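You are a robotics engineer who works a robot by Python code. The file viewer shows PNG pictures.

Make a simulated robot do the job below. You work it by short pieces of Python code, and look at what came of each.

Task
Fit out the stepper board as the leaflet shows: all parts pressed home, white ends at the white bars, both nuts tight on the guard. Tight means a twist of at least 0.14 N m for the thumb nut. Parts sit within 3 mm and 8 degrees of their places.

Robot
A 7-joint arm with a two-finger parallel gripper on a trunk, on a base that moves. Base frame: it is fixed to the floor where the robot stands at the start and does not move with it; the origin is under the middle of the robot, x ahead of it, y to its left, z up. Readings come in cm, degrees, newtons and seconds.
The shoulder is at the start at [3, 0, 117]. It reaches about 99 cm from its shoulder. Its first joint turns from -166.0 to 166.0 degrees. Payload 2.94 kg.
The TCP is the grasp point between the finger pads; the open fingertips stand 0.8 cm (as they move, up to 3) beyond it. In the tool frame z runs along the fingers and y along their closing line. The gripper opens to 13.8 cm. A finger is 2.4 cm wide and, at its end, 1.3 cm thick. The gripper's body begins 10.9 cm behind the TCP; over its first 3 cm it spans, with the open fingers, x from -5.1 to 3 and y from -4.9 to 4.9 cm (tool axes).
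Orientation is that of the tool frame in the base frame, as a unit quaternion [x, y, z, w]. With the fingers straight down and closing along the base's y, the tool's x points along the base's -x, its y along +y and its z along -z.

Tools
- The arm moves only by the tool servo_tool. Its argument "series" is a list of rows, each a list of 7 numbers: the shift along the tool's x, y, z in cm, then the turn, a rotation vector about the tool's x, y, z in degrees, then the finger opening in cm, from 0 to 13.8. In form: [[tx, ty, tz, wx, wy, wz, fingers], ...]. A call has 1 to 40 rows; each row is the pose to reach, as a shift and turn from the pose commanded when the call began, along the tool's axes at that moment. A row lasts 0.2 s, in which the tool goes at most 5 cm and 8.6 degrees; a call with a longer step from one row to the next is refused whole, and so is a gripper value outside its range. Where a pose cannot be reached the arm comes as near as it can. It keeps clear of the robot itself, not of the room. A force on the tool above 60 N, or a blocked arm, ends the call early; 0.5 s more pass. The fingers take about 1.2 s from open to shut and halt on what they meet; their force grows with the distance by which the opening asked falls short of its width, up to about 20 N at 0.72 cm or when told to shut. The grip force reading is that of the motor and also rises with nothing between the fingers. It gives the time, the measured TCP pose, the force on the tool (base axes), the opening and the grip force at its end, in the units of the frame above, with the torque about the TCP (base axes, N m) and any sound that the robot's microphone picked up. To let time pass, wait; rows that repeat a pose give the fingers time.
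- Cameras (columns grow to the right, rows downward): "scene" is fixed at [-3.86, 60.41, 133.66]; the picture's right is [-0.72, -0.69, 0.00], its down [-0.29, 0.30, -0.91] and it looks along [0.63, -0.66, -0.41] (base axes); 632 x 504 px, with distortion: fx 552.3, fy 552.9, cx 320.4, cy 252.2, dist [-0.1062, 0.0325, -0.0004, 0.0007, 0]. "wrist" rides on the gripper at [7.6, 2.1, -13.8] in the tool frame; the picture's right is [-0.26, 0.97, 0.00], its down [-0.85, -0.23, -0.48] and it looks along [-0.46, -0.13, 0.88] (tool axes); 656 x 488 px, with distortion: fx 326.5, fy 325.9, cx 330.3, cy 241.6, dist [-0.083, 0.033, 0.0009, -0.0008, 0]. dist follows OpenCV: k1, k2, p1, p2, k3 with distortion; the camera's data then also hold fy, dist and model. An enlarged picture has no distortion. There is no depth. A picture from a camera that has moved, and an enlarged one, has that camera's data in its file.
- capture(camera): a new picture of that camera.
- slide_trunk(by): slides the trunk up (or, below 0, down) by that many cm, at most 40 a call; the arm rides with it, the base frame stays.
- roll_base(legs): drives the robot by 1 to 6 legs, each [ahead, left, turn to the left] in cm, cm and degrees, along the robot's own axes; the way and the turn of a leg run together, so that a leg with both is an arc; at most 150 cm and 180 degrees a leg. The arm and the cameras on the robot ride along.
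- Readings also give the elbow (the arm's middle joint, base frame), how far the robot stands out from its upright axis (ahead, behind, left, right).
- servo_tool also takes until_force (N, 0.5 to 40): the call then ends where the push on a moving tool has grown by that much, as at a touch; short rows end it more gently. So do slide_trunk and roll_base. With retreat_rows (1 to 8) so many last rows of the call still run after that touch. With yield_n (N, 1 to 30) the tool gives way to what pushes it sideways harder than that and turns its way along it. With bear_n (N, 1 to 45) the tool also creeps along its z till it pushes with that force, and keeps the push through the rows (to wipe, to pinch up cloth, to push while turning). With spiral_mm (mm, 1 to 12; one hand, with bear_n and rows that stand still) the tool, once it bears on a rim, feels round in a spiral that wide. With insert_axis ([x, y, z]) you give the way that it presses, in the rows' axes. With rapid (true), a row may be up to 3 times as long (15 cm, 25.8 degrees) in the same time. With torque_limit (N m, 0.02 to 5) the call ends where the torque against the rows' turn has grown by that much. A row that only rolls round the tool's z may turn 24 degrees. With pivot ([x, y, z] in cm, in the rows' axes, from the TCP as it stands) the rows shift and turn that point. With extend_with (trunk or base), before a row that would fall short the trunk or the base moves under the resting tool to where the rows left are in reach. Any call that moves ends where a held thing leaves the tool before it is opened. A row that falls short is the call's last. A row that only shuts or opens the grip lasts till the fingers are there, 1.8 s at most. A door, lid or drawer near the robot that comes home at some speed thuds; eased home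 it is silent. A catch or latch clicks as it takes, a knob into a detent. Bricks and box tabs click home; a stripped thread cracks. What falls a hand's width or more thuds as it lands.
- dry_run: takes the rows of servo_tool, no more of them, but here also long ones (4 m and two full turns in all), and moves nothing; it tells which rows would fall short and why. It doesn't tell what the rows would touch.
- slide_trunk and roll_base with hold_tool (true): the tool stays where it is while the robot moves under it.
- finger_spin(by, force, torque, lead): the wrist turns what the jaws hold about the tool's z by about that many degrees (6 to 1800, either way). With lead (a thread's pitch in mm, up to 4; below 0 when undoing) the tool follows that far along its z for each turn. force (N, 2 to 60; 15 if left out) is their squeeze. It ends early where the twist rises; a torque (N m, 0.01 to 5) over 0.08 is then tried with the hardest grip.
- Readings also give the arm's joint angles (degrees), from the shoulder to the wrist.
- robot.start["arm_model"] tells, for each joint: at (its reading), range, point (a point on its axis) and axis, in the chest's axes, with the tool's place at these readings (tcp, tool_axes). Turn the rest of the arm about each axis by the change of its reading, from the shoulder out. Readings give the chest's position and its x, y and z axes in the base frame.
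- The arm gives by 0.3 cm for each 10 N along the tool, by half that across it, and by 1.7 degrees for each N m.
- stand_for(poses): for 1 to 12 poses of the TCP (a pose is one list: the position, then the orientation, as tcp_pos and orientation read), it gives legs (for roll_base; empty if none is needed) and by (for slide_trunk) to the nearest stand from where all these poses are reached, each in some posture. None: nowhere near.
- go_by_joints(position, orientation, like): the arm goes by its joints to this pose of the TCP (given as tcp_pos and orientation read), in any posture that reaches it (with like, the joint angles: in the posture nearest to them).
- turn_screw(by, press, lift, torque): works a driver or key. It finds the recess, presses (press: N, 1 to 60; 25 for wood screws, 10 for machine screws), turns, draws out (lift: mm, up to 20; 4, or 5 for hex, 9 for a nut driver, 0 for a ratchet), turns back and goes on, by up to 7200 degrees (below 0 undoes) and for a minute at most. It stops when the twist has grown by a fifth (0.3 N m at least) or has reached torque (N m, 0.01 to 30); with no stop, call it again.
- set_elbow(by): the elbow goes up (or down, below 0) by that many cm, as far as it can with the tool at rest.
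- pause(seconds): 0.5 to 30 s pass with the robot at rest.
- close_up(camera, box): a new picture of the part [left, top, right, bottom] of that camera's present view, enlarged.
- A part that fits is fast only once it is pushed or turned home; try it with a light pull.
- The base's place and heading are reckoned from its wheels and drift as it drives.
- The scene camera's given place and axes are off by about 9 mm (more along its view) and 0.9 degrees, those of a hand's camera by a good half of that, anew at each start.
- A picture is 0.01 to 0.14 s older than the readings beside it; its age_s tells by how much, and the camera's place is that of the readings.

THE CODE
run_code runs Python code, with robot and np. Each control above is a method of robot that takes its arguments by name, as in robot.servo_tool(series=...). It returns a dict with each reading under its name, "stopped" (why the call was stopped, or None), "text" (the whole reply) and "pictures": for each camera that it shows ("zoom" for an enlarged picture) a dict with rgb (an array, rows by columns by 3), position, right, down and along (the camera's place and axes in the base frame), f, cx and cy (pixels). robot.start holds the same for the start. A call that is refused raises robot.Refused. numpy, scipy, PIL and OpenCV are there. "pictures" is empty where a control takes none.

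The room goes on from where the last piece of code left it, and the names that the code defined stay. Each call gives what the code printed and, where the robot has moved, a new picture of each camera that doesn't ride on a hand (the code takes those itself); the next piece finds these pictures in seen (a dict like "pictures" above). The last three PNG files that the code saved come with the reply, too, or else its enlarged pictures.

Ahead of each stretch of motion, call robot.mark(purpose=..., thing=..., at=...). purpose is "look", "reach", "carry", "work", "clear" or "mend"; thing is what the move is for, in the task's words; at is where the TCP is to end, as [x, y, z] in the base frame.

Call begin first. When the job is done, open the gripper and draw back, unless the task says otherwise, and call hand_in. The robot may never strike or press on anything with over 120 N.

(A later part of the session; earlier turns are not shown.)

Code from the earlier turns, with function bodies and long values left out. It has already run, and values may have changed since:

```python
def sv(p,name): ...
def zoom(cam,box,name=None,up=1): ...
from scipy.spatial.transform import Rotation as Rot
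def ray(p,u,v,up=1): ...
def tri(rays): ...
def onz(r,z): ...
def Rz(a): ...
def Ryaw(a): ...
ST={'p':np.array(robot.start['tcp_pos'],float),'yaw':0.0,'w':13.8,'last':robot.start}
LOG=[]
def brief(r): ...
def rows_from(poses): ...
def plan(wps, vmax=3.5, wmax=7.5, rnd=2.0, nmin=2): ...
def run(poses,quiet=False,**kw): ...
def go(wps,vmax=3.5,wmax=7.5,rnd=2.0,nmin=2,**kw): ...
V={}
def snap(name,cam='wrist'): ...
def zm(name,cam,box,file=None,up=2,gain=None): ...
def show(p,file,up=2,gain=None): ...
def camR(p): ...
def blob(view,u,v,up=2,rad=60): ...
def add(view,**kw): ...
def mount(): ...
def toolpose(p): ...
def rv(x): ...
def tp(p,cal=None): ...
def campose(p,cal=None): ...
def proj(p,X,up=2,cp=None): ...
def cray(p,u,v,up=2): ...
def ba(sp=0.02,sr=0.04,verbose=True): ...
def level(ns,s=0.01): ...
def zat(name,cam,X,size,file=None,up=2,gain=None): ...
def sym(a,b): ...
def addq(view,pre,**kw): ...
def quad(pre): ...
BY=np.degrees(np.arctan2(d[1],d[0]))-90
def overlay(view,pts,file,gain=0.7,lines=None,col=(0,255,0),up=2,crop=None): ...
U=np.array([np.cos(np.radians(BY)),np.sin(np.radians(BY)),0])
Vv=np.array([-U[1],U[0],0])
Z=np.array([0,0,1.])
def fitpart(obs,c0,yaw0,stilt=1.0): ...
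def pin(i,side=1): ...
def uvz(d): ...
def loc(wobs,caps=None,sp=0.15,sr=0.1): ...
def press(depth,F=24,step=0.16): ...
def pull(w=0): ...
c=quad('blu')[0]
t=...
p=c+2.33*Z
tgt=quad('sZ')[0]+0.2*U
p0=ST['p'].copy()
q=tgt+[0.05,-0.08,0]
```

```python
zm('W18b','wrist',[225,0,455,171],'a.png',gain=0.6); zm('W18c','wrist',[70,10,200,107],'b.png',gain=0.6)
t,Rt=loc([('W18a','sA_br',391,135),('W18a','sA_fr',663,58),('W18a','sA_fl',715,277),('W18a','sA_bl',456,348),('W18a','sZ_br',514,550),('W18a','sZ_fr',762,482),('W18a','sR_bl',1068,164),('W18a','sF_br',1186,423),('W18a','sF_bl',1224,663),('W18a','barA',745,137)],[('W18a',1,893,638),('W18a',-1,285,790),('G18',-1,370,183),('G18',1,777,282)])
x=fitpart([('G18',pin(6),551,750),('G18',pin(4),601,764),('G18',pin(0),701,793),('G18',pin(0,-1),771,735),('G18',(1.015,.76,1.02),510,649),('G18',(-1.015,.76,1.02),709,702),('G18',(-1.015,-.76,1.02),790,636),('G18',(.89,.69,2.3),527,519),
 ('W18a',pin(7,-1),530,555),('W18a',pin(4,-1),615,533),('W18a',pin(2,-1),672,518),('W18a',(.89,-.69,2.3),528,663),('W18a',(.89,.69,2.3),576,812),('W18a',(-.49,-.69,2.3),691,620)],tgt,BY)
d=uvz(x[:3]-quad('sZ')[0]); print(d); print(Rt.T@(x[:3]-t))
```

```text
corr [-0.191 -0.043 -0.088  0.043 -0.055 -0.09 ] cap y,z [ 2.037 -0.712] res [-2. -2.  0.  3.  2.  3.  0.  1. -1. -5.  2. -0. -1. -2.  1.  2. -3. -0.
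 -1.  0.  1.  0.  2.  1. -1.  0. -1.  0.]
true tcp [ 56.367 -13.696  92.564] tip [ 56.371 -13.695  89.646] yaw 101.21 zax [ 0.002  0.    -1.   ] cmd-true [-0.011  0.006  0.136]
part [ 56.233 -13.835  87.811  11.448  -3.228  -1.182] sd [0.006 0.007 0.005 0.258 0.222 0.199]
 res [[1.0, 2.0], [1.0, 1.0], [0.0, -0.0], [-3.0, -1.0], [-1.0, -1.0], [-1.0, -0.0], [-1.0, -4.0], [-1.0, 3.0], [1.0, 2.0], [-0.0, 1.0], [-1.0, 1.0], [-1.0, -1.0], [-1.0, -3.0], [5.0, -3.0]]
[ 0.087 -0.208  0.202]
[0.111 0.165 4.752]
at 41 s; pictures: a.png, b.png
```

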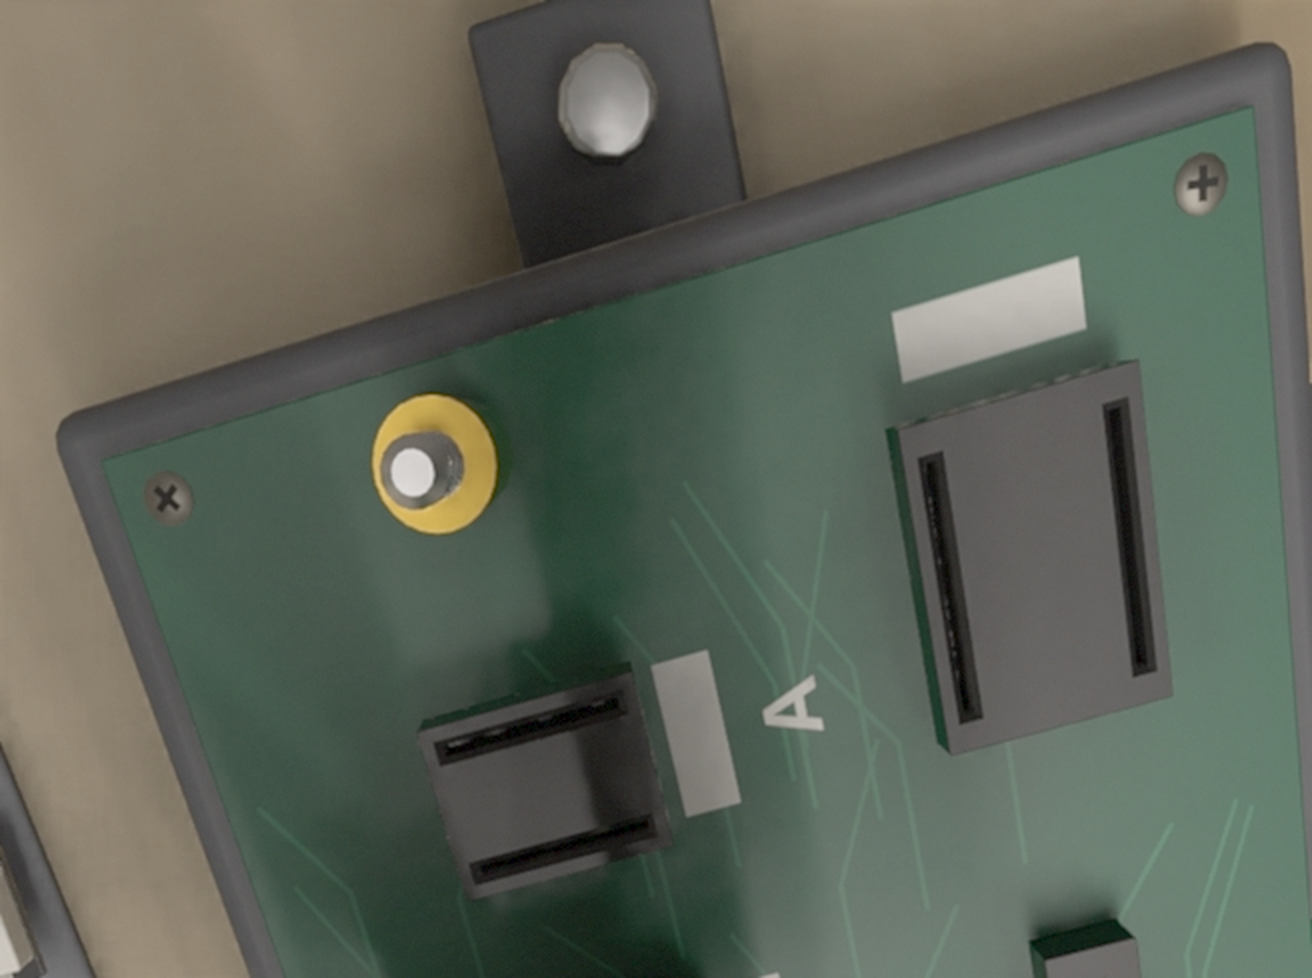

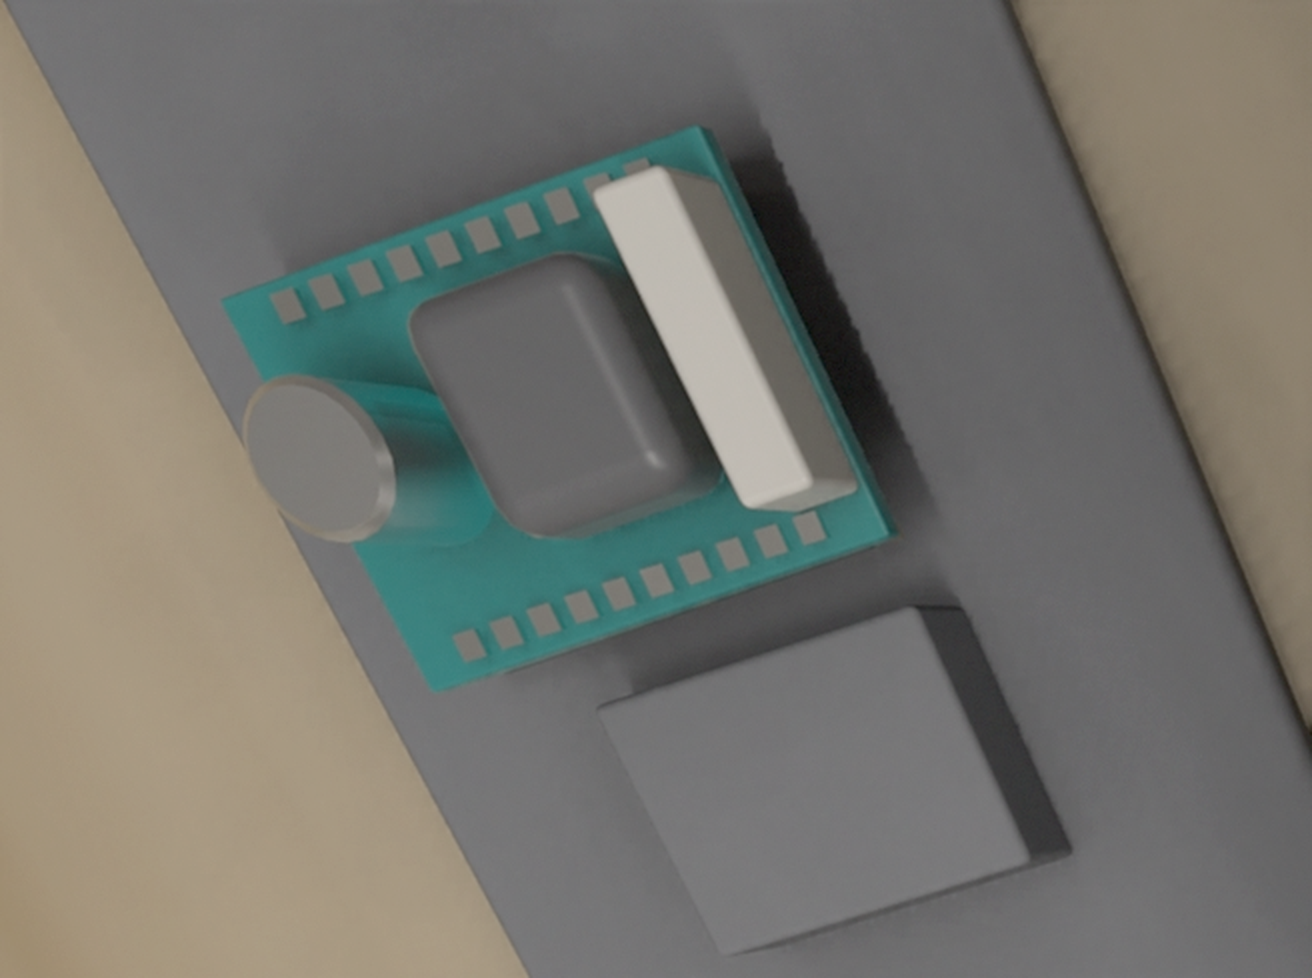

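```python
ST['tilt']=np.zeros(3)
def Rfull(yaw,tilt): return rv(tilt)@Ryaw(yaw)
def rows_from(poses):
    Rc=Rfull(ST['yaw'],ST['tilt']); rows=[]
    for ps in poses:
        p,yaw,w=ps[:3]; tilt=np.array(ps[3],float) if len(ps)>3 else ST['tilt']
        t=Rc.T@(np.array(p)-ST['p'])
        wv=np.degrees(Rot.from_matrix(Rc.T@Rfull(yaw,tilt)).as_rotvec()); want=-(yaw-ST['yaw'])
        if abs(want)>90 and wv[2]*want<0: wv=wv*(1-360/np.linalg.norm(wv))
        rows.append([float(a) for a in (*t,*wv,w)])
    return rows
def run(poses,quiet=False,**kw):
    r=robot.servo_tool(series=rows_from(poses),**kw)
    ST['p']=np.array(poses[-1][0],float); ST['yaw']=float(poses[-1][1]); ST['w']=float(poses[-1][2]); ST['last']=r
    if len(poses[-1])>3: ST['tilt']=np.array(poses[-1][3],float)
    LOG.append((ST['p'].copy(),ST['yaw'],{k:v for k,v in r.items() if k!='pictures'}))
    if not quiet or r['stopped']: brief(r)
    return r
def go(wps,vmax=3.5,wmax=7.5,rnd=2.0,nmin=2,tilt=None,**kw):
    ps=plan(wps,vmax,wmax,rnd,nmin)
    if tilt is not None:
        n=len(ps); ps=[(*p,ST['tilt']+(np.array(tilt)-ST['tilt'])*np.clip((i+1-0.2*n)/(0.6*n),0,1)) for i,p in enumerate(ps)]
    return run(ps,**kw)
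robot.mark(purpose='work',thing='blue driver',at=[tgt[0],tgt[1],91.8])
tl=3.1*U
p=ST['p']-0.09*U+(0.208-0.257)*Vv
p0=ST['p'].copy()
poses=[(p0+(p-p0)*s-dz*Z,100.9-0.4*s,0,tl*s) for s,dz in [(0.3,0),(0.7,0.02),(1,0.05),(1,0.1)]]
r=run(poses)
snap('WF19')
zat('G19','scene',tgt+[0,0,2.6],60,'a.png',gain=0.6)
zat('W19a','wrist',tgt+[0,-1.0,0],190,'b.png',gain=0.5)
```

```text
t 41.9 tcp [56.63, -13.84, 92.38] yaw 100.71 zax [-0.012  0.051 -0.999] F [0.6, 0.2, -0.1] T [-0.02, 0.02, 0.02] w 1.39 ff 19.5 stop None
   cmd [ 56.276 -13.755  92.6  ] 100.5 j [47.9, 56.3, 51.0, 87.5, -44.7, 60.0, -86.7] chest [0.0, 0.03, 116.93] {"joints allow a turn about the tool's z of": [320.0, -100.0]}
at 42 s; pictures: scene, a.png, b.png
```

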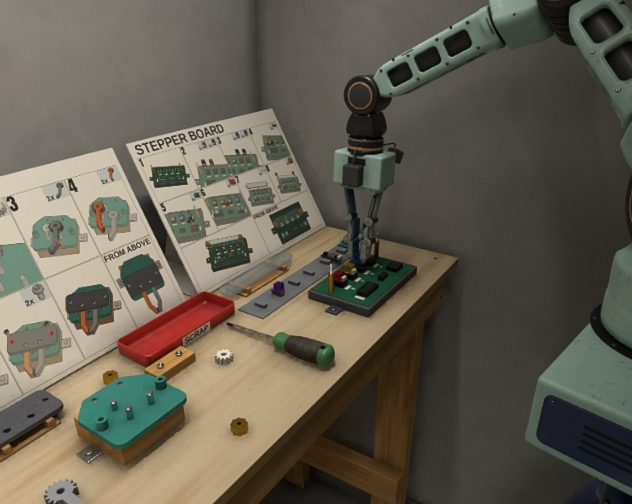

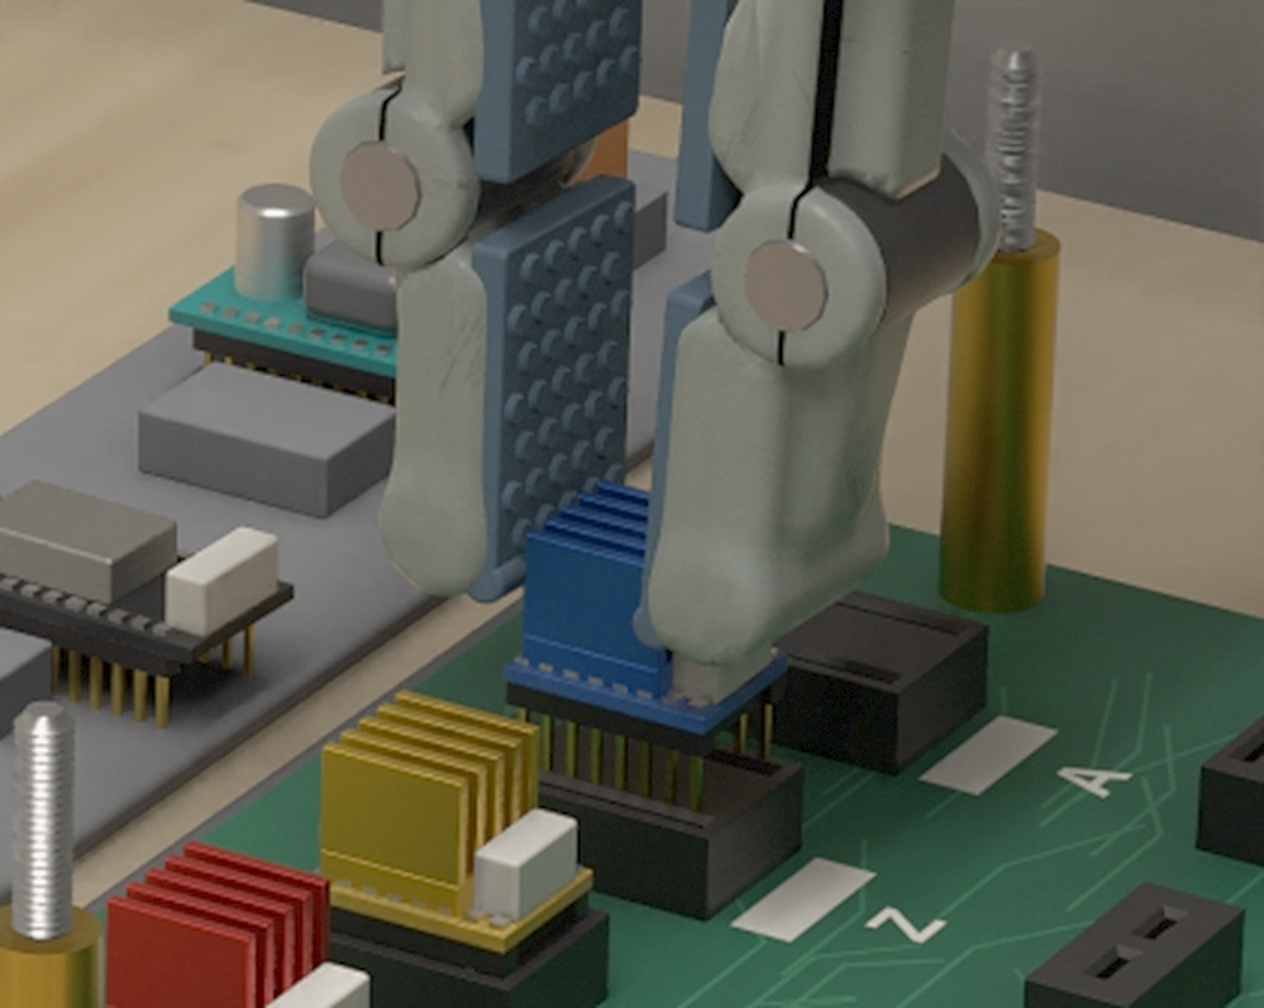

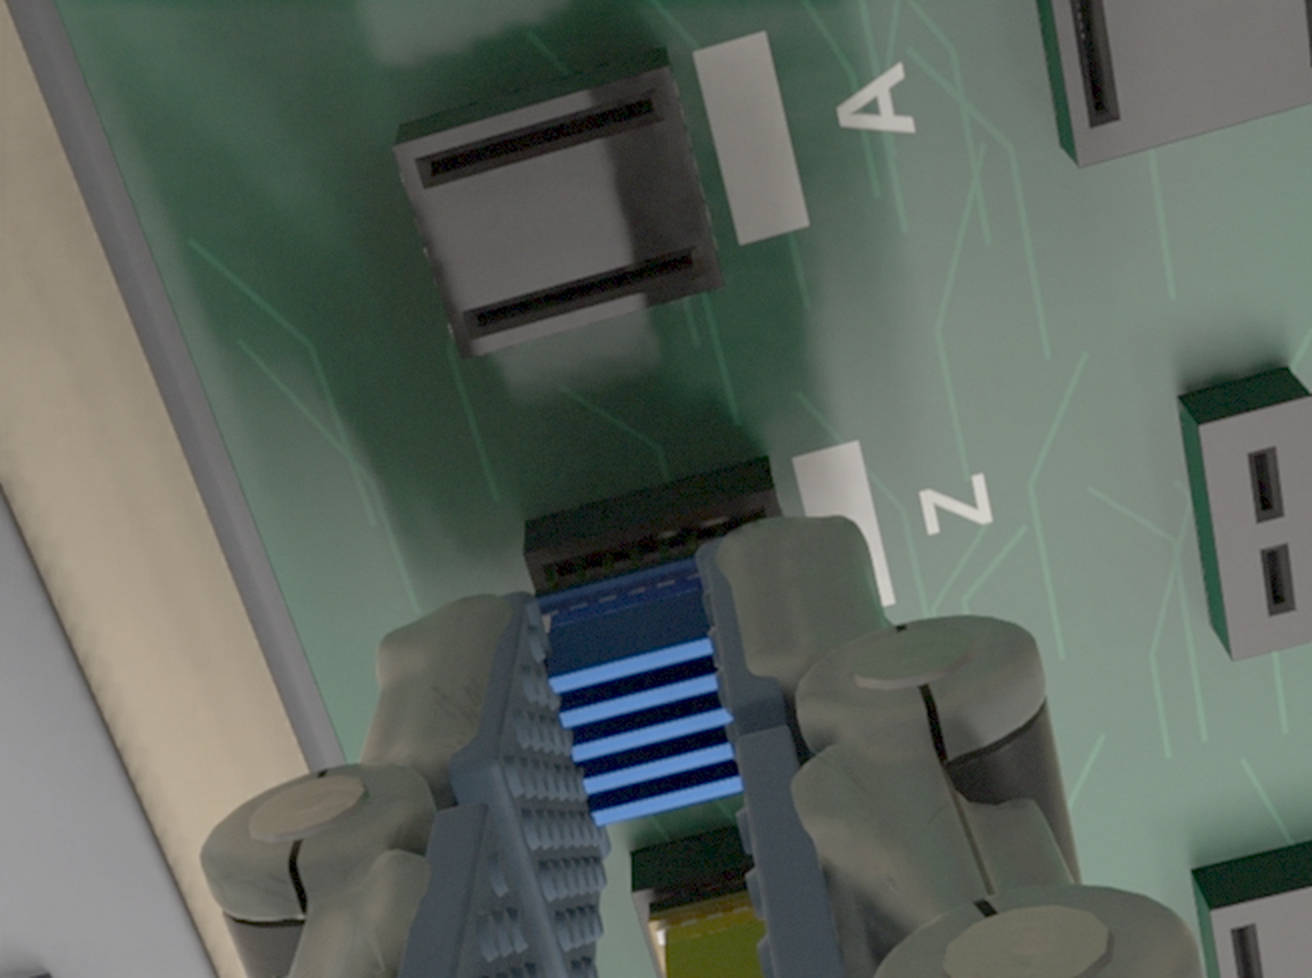

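```python
t,Rt=loc([('W19a','sA_br',393,148),('W19a','sA_fr',669,67),('W19a','sA_fl',722,286),('W19a','sA_bl',461,359),('W19a','sZ_br',524,557),('W19a','sZ_fr',774,488),('W19a','sR_bl',1080,167),('W19a','sF_br',1198,425),('W19a','sF_bl',1234,660),('W19a','barA',751,138)],[('W19a',1,912,658),('W19a',-1,307,807),('G19',-1,378,186),('G19',1,785,286)])
x=fitpart([('G19',pin(6),545,766),('G19',pin(4),594,781),('G19',pin(0),695,810),('G19',pin(0,-1),766,756),('G19',(1.015,.76,1.02),505,664),('G19',(-1.015,.76,1.02),704,717),('G19',(-1.015,-.76,1.02),787,657),('G19',(.89,.69,2.3),526,535),
 ('W19a',(.89,-.69,2.3),549,680),('W19a',(.89,.69,2.3),597,828),('W19a',(-.49,-.69,2.3),710,638)],tgt,BY)
d=uvz(x[:3]-quad('sZ')[0]); print(d); print(Rt.T@(x[:3]-t))
def enter(d,over=0.17,gain=0.9):
    p0=ST['p'].copy(); y=ST['yaw']; p=p0-gain*(d[0]*U+d[1]*Vv); D=d[2]+over
    zs=np.linspace(0,D,max(2,int(np.ceil(D/0.12)))+1)
    poses=([(p0+(p-p0)*0.6,y,0)] if np.hypot(d[0],d[1])>0.15 else [])+[(p-min(0.04,d[2]/3)*Z,y,0)]+[(p-z*Z,y,0) for z in zs[1:]]+[(p-D*Z,y,0)]*2
    return run(poses)
r=enter(d)
snap('WF20'); print(uvz(toolpose(V['WF20'])[0]-toolpose(V['WF19'])[0]))
zat('G20','scene',tgt+[0,0,1.0],44,'a.png',up=1,gain=0.6)
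```

```text
corr [-0.125 -0.122 -0.061  0.008 -0.033 -0.053] cap y,z [ 2.038 -0.737] res [-2. -3. -0.  1.  3.  2.  1.  2. -1. -2.  1.  1. -1. -2.  2.  1. -1.  1.
 -1.  1.  2. -2.  2.  1.  0.  0. -1. -1.]
true tcp [ 56.355 -13.79   92.396] tip [ 56.318 -13.64   89.506] yaw 100.70 zax [-0.013  0.052 -0.999] cmd-true [-0.079  0.035  0.204]
part [ 56.177 -13.693  87.677  11.151  -0.708  -0.645] sd [0.014 0.015 0.006 0.325 0.374 0.349]
 res [[1.0, 3.0], [1.0, 2.0], [-0.0, 0.0], [-3.0, 1.0], [1.0, -2.0], [0.0, -0.0], [-1.0, -3.0], [-0.0, -1.0], [-2.0, 1.0], [-2.0, -1.0], [5.0, -2.0]]
[ 0.058 -0.058  0.068]
[0.125 0.143 4.72 ]
t 43.0 tcp [56.53, -13.81, 92.24] yaw 100.71 zax [-0.012  0.051 -0.999] F [0.4, -1.0, -0.5] T [0.02, 0.0, 0.02] w 1.39 ff 19.2 stop None
   cmd [ 56.215 -13.713  92.362] 100.5 j [47.8, 56.4, 50.8, 87.8, -44.9, 59.6, -86.5] chest [-0.02, 0.03, 116.93] {'mean force': [-0.13, -0.15, -0.2], "joints allow a turn about the tool's z of": [320.0, -100.0]}
[-0.018  0.041 -0.347]
at 43 s; pictures: scene, a.png
```

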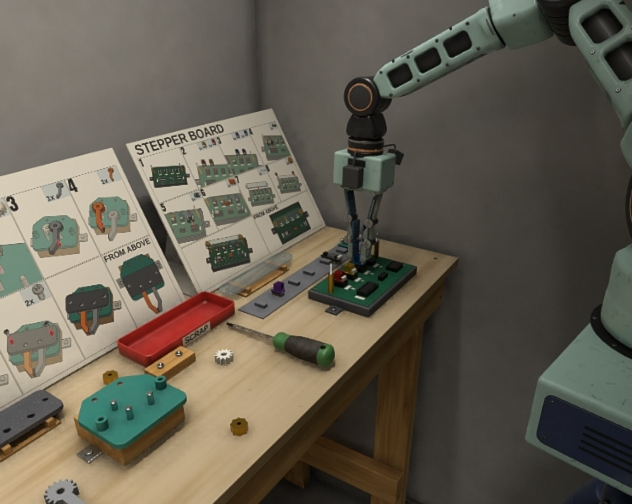

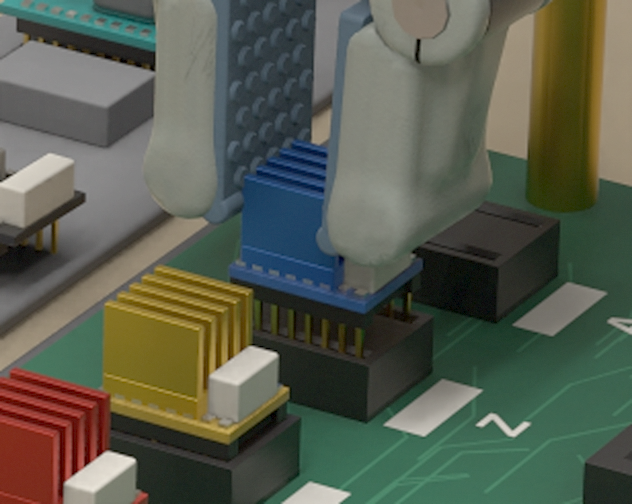

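```python
r=press(1.15)
zat('G21','scene',tgt+[0,0,1.0],44,'a.png',up=1,gain=0.6)
if r.get('heard') and not r['stopped']: r=pull()
```

```text
t 45.0 tcp [56.54, -13.78, 91.71] yaw 100.55 zax [-0.007  0.05  -0.999] F [-2.4, -0.6, 16.1] T [0.06, 0.11, -0.05] w 1.39 ff 19.5 stop None
   cmd [ 56.215 -13.713  91.212] 100.5 j [47.5, 57.0, 50.4, 87.5, -45.1, 59.2, -86.5] chest [-0.14, 0.03, 116.86] {"joints allow a turn about the tool's z of": [320.0, -100.0], 'heard': 'snap'}
t 45.9 tcp [56.54, -13.79, 91.71] yaw 100.39 zax [-0.009  0.057 -0.998] F [1.0, -0.8, -2.9] T [0.06, 0.01, -0.02] w 1.39 ff 19.9 stop None
   cmd [ 56.215 -13.713  92.071] 100.5 j [48.2, 57.2, 51.4, 87.8, -45.9, 59.4, -85.9] chest [-0.09, -0.01, 116.99] {'mean force': [0.87, -0.13, -1.82], "joints allow a turn about the tool's z of": [320.0, -100.0]}
at 46 s; pictures: scene, a.png
```

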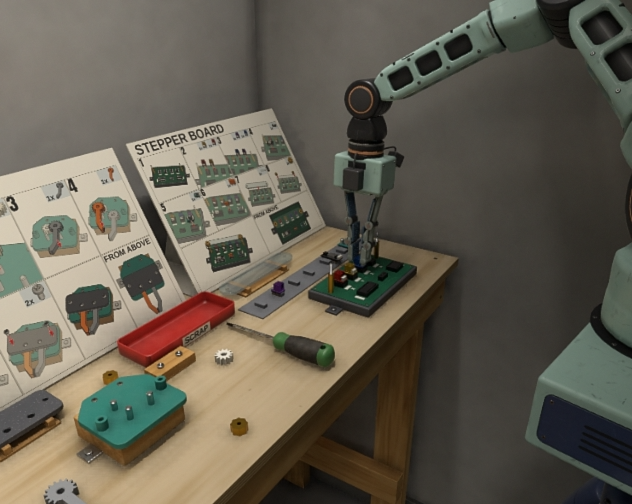

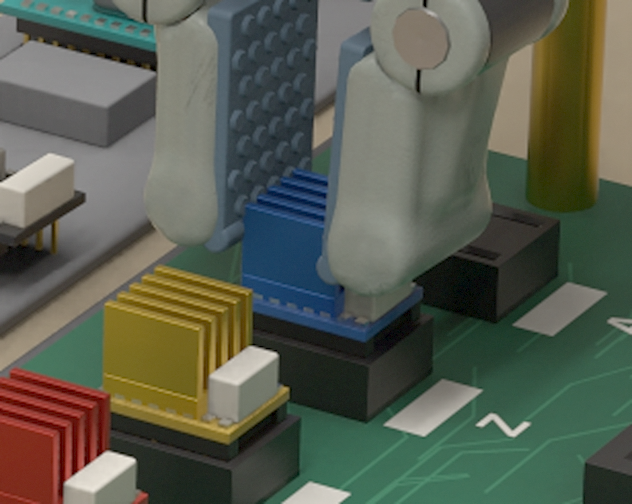

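```python
p=ST['p'].copy()
robot.mark(purpose='clear',thing='blue driver',at=[p[0],p[1],94])
r=run([(p+0.05*Z,100.5,2.3)],quiet=True)
c=quad('pur')[0]
robot.mark(purpose='reach',thing='purple driver',at=[c[0],c[1],89.9])
q=c+[-0.05,0.08,0]
r=go([((p[0],p[1],94.5),100.5,2.3),((q[0],q[1],94.5),100.6,2.3),((q[0],q[1],91.1),100.6,2.3)],vmax=3,rnd=1.8,tilt=[0,0,0])
snap('WF22'); print(toolpose(V['WF22'])[0])
zat('G22','scene',c+[0,0,1.8],60,'a.png',gain=0.7)
zat('W22a','wrist',c+[0,0,0.5],160,'b.png',gain=0.7)
zm('W22b','wrist',[100,30,330,201]);
show(V['WF22'],'c.png',1)
```

```text
t 49.1 tcp [62.52, 1.69, 90.97] yaw 100.46 zax [-0.     0.003 -1.   ] F [-0.4, -0.4, 0.4] T [-0.01, 0.01, -0.03] w 2.3 ff 0.0 stop None
   cmd [62.158  1.632 91.1  ] 100.6 j [26.1, 61.1, 48.5, 77.8, -47.6, 62.4, -71.0] chest [-0.11, 0.0, 117.03] {"joints allow a turn about the tool's z of": [300.0, -110.0]}
[62.446  1.805 90.947]
at 49 s; pictures: scene, a.png, b.png, c.png
```

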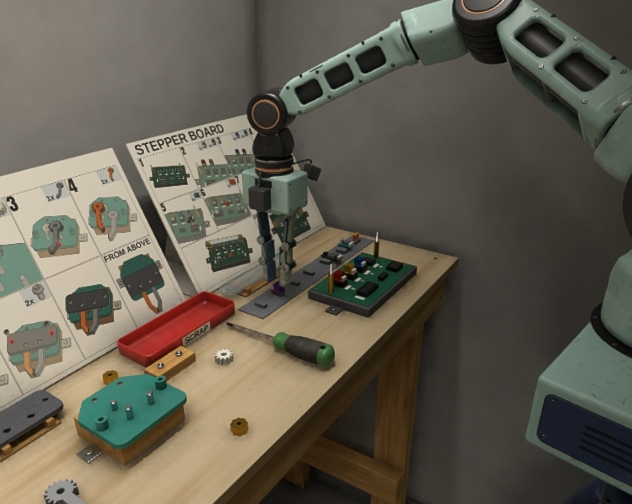

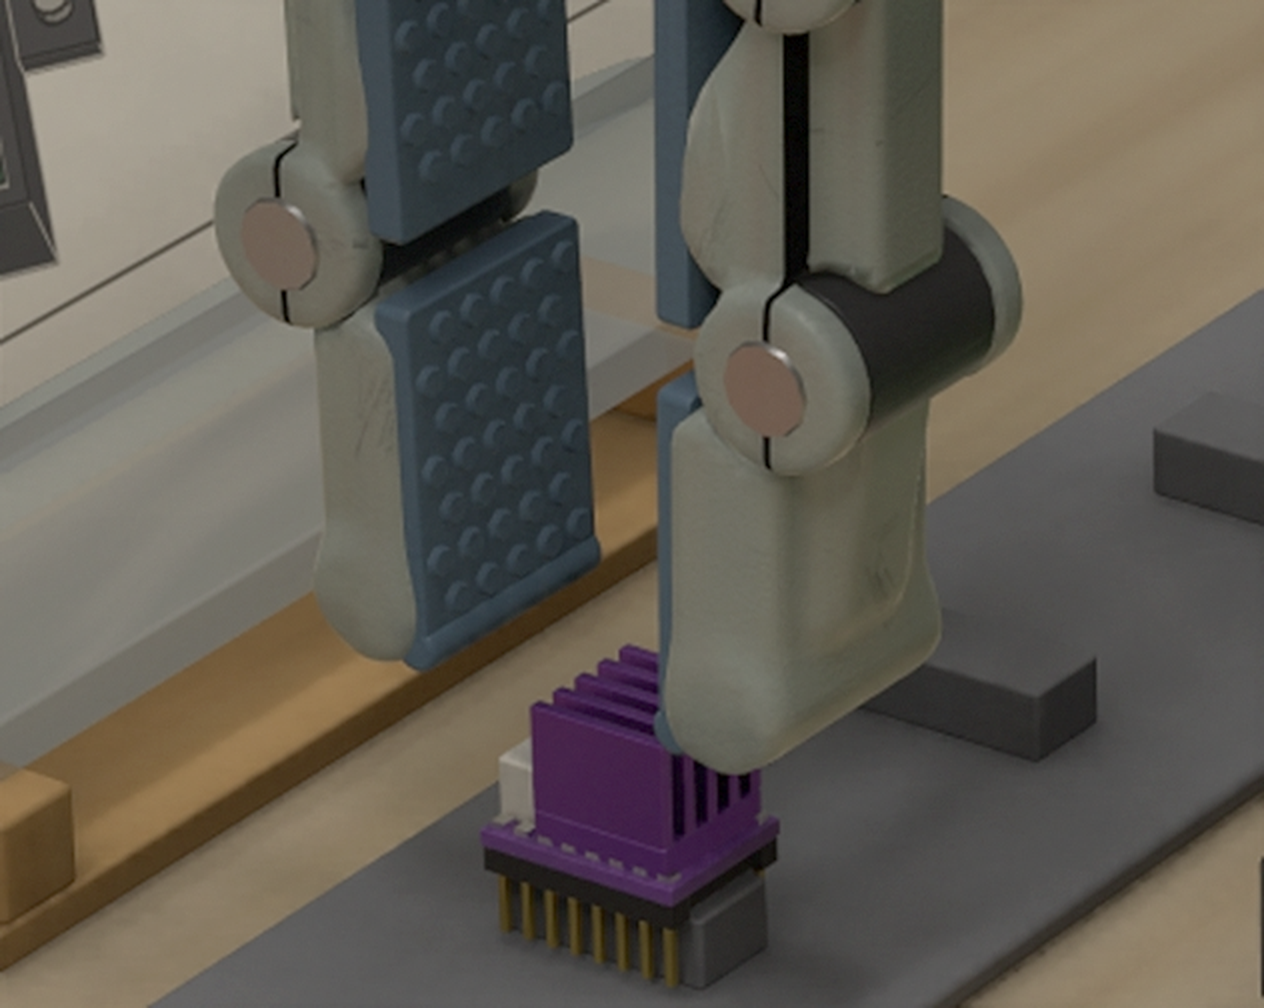

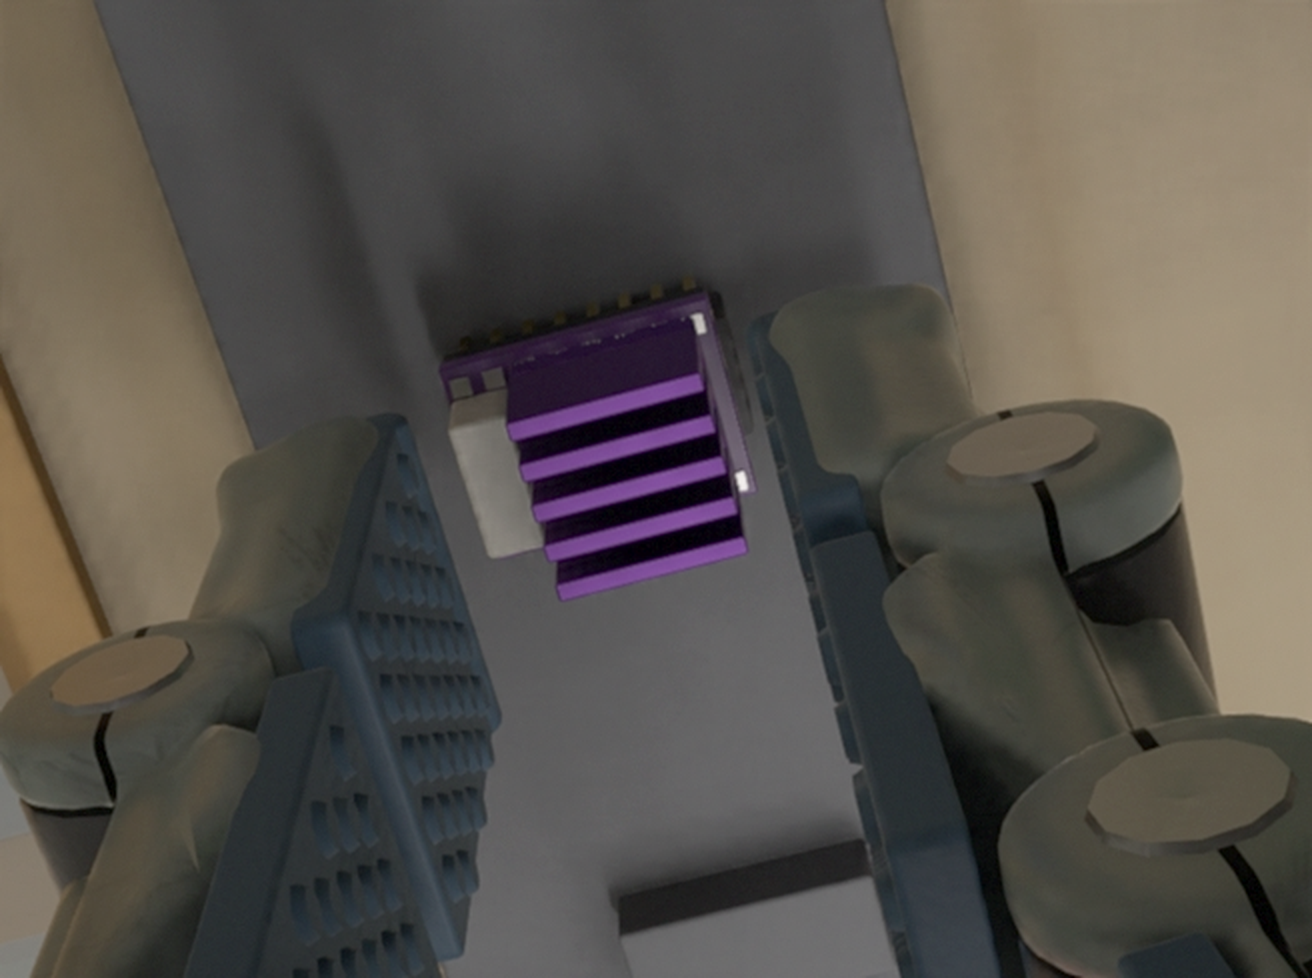

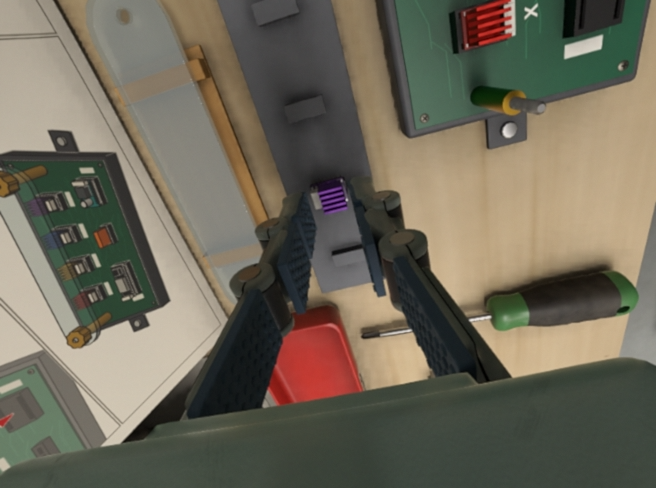

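```python
t,Rt=loc([('W22a','pur_br',508,426),('W22a','pur_fr',701,372),('W22a','pur_fl',747,552),('W22a','pur_bl',561,602)],[('W22a',1,1022,444),('W22a',-1,122,671),('G22',-1,277,244),('G22',1,763,390)])
print(uvz(c-t))
assert np.linalg.norm((c-t)[:2])<0.35
ST['p']=t.copy()
p=c+2.45*Z
r=run(plan([(c+3.15*Z,100.75,2.3),(p,100.75,2.3)],vmax=0.6,rnd=0.2,nmin=3)+[(p-0.04*Z,100.75,0.0)]*3)
snap('WF23'); print(toolpose(V['WF23'])[0]-toolpose(V['WF22'])[0]+t)
zat('G23','scene',c+[0,0,0.5],60,'a.png',up=1,gain=0.7)
zat('W23a','wrist',c,160,'b.png',up=1,gain=0.7)
```

```text
corr [-0.172 -0.153  0.034 -0.017 -0.006 -0.021] cap y,z [ 2.537 -0.612] res [ 1.  0. -0.  4. -0. -3.  0. -2.  1.  1.  1.  0. -0.  1.  0. -0.]
true tcp [62.274  1.652 90.98 ] tip [62.269  1.66  87.962] yaw 100.55 zax [-0.002  0.003 -1.   ] cmd-true [-0.116 -0.02   0.12 ]
[-0.084 -0.086 -3.509]
t 51.1 tcp [62.3, 1.46, 89.96] yaw 100.55 zax [ 0.003 -0.005 -1.   ] F [0.2, 1.0, 1.9] T [0.0, -0.02, 0.0] w 1.4 ff 19.9 stop None
   cmd [62.208  1.552 89.881] 100.75 j [26.0, 61.6, 47.6, 78.6, -48.4, 60.8, -70.4] chest [-0.11, 0.0, 117.03] {'mean force': [0.37, -0.3, 0.61], "joints allow a turn about the tool's z of": [300.0, -110.0]}
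[62.218  1.321 89.942]
at 51 s; pictures: scene, a.png, b.png
```

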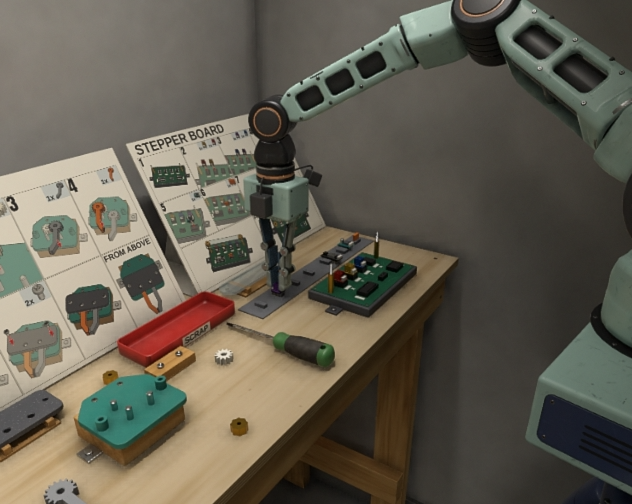

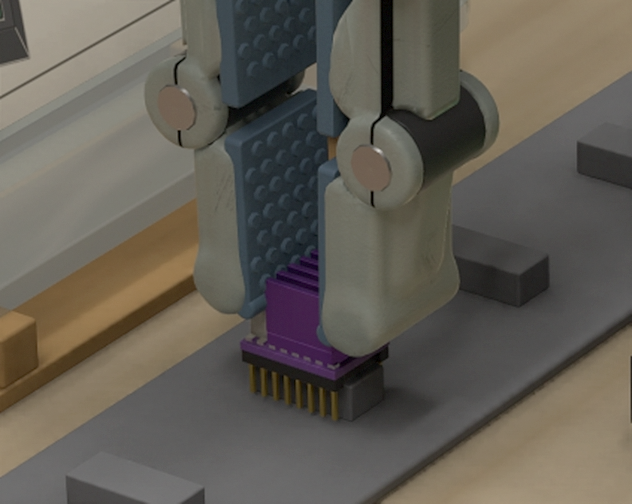

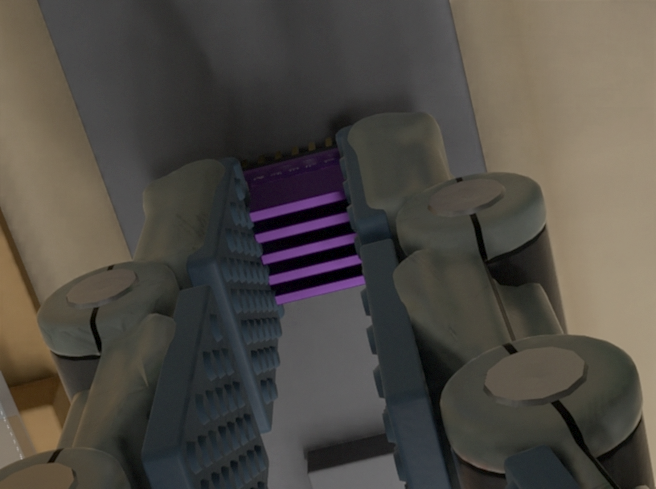

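```python
tgt=quad('sA')[0]+0.2*U
robot.mark(purpose='carry',thing='purple driver',at=[tgt[0],tgt[1],91.8])
p0=ST['p'].copy(); q=tgt+0.25*Vv+0.05*U
r=go([((p0[0],p0[1],92.0),100.75,0),((p0[0],p0[1],96.6),80,0),((q[0],q[1],96.6),-79.2,0),((q[0],q[1],92.8),-79.2,0)],vmax=2.5,wmax=8.4,rnd=1.6)
snap('WF24'); print(toolpose(V['WF24'])[0])
zat('G24','scene',tgt+[0,0,2.6],60,'a.png',gain=0.6)
zat('W24a','wrist',tgt+[-1,0.5,0],190,'b.png',gain=0.55)
show(V['WF24'],'c.png',1)
```

```text
t 56.8 tcp [57.1, -16.97, 92.75] yaw -79.45 zax [ 0.003 -0.003 -1.   ] F [-0.2, 0.7, -0.5] T [0.02, -0.01, -0.01] w 1.4 ff 20.2 stop None
   cmd [ 56.978 -16.876  92.8  ] -79.2 j [26.5, 45.5, 13.8, 85.9, -13.0, 49.9, 71.0] chest [-0.11, 0.01, 117.02] {"joints allow a turn about the tool's z of": [150.0, -270.0]}
[ 56.978 -17.079  92.789]
at 57 s; pictures: scene, a.png, b.png, c.png
```

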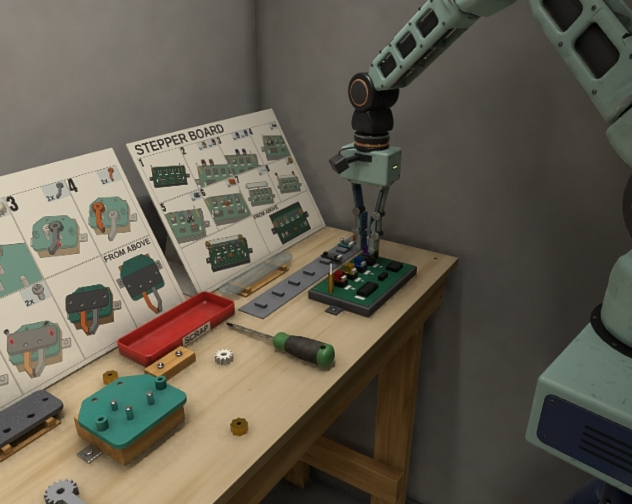

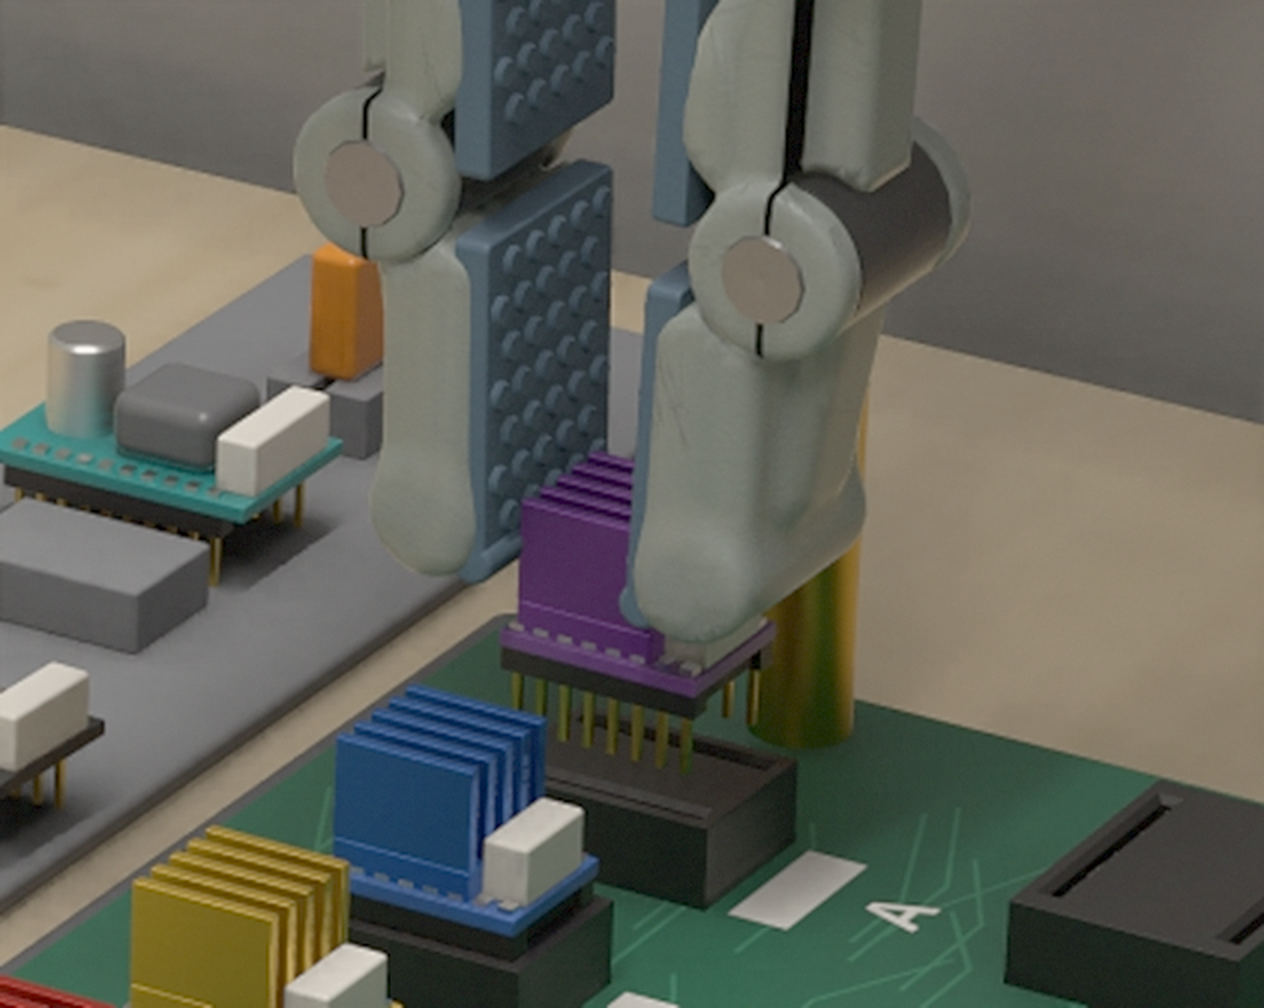

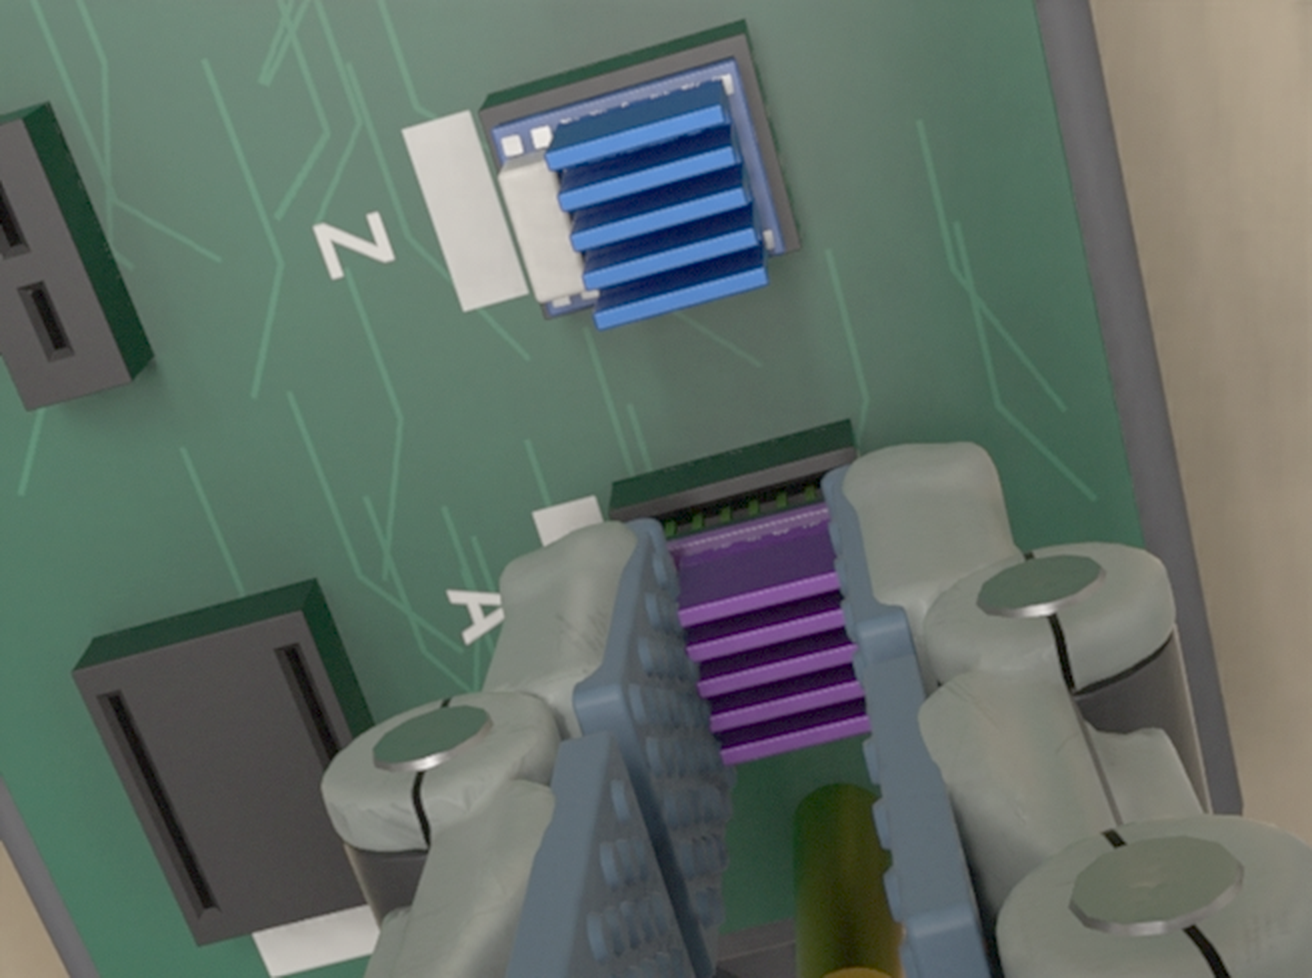

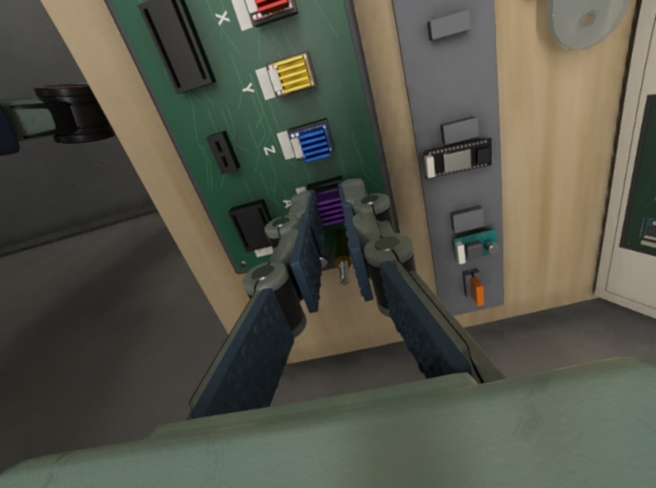

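```python
zm('W24b','wrist',[400,110,520,199]); zm('W24c','wrist',[400,200,560,319])
t,Rt=loc([('W24a','sZ_fl',479,111),('W24a','sZ_bl',748,33),('W24a','sZ_br',800,248),('W24a','sA_fl',608,514),('W24a','sA_bl',854,446),('W24a','sR_fl',73,672),('W24a','sR_bl',303,610),('W24a','sR_fr',198,945),('W24a','sF_br',132,381),('W24a','sF_fr',28,411),('W24a','barZ',465,211)],[('W24a',1,1041,582),('W24a',-1,433,734),('G24',1,362,184),('G24',-1,761,279)])
x=fitpart([('G24',pin(5),563,741),('G24',pin(3),611,754),('G24',pin(0),685,773),('G24',pin(0,-1),752,725),('G24',(1.015,.76,1.02),501,630),('G24',(-1.015,.76,1.02),693,682),('G24',(-1.015,-.76,1.02),775,624),('G24',(.89,.69,2.3),523,502),
 ('W24a',pin(1),670,523),('W24a',pin(3),726,508),('W24a',pin(6),810,487),('W24a',(-.49,.69,2.3),680,614),('W24a',(-.49,-.69,2.3),723,766),('W24a',(.89,.69,2.3),838,572)],tgt,BY)
d=uvz(x[:3]-quad('sA')[0]); print(d); print(Rt.T@(x[:3]-t))
if abs(x[4])<1.6 and abs(x[5])<1.6 and np.hypot(d[0],d[1])<0.35:
    robot.mark(purpose='work',thing='purple driver',at=[tgt[0],tgt[1],91.8])
    r=enter(d)
    snap('WF25'); print(uvz(toolpose(V['WF25'])[0]-toolpose(V['WF24'])[0]))
    zat('G25','scene',tgt+[0,0,1.0],44,'a.png',up=2,gain=0.6)
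```

```text
corr [ 0.007  0.191 -0.013  0.029 -0.036  0.093] cap y,z [ 2.037 -0.695] res [ 2. -2. -2.  0.  2. -0. -1. -3. -1. -1. -1.  0. -1.  1.  3.  2. -1. -0.
 -1. -1.  3.  3.  0. -0.  1.  1. -1. -1. -1.  1.]
true tcp [ 56.984 -16.888  92.776] tip [ 56.997 -16.9    89.841] yaw -79.30 zax [ 0.004 -0.004 -1.   ] cmd-true [-0.007  0.013  0.024]
part [ 56.811 -17.019  88.052  10.742   0.376  -0.478] sd [0.007 0.007 0.007 0.328 0.218 0.213]
 res [[0.0, -0.0], [1.0, 0.0], [0.0, 1.0], [-2.0, 1.0], [0.0, -1.0], [3.0, -1.0], [-1.0, 0.0], [0.0, -0.0], [1.0, 0.0], [-0.0, 1.0], [-0.0, 0.0], [-5.0, -0.0], [-0.0, -1.0], [7.0, -1.0]]
[0.059 0.14  0.445]
[-0.074 -0.212  4.724]
t 58.9 tcp [57.12, -17.15, 92.0] yaw -79.29 zax [ 0.002 -0.001 -1.   ] F [0.1, 2.1, -0.2] T [0.06, -0.03, -0.02] w 1.4 ff 19.8 stop None
   cmd [ 56.95  -17.01   92.185] -79.2 j [26.6, 46.3, 13.6, 85.8, -13.0, 49.3, 70.7] chest [-0.1, 0.01, 117.01] {'mean force': [-0.49, 1.2, 1.93], "joints allow a turn about the tool's z of": [150.0, -270.0]}
[-0.064 -0.    -0.664]
at 59 s; pictures: scene, a.png
```

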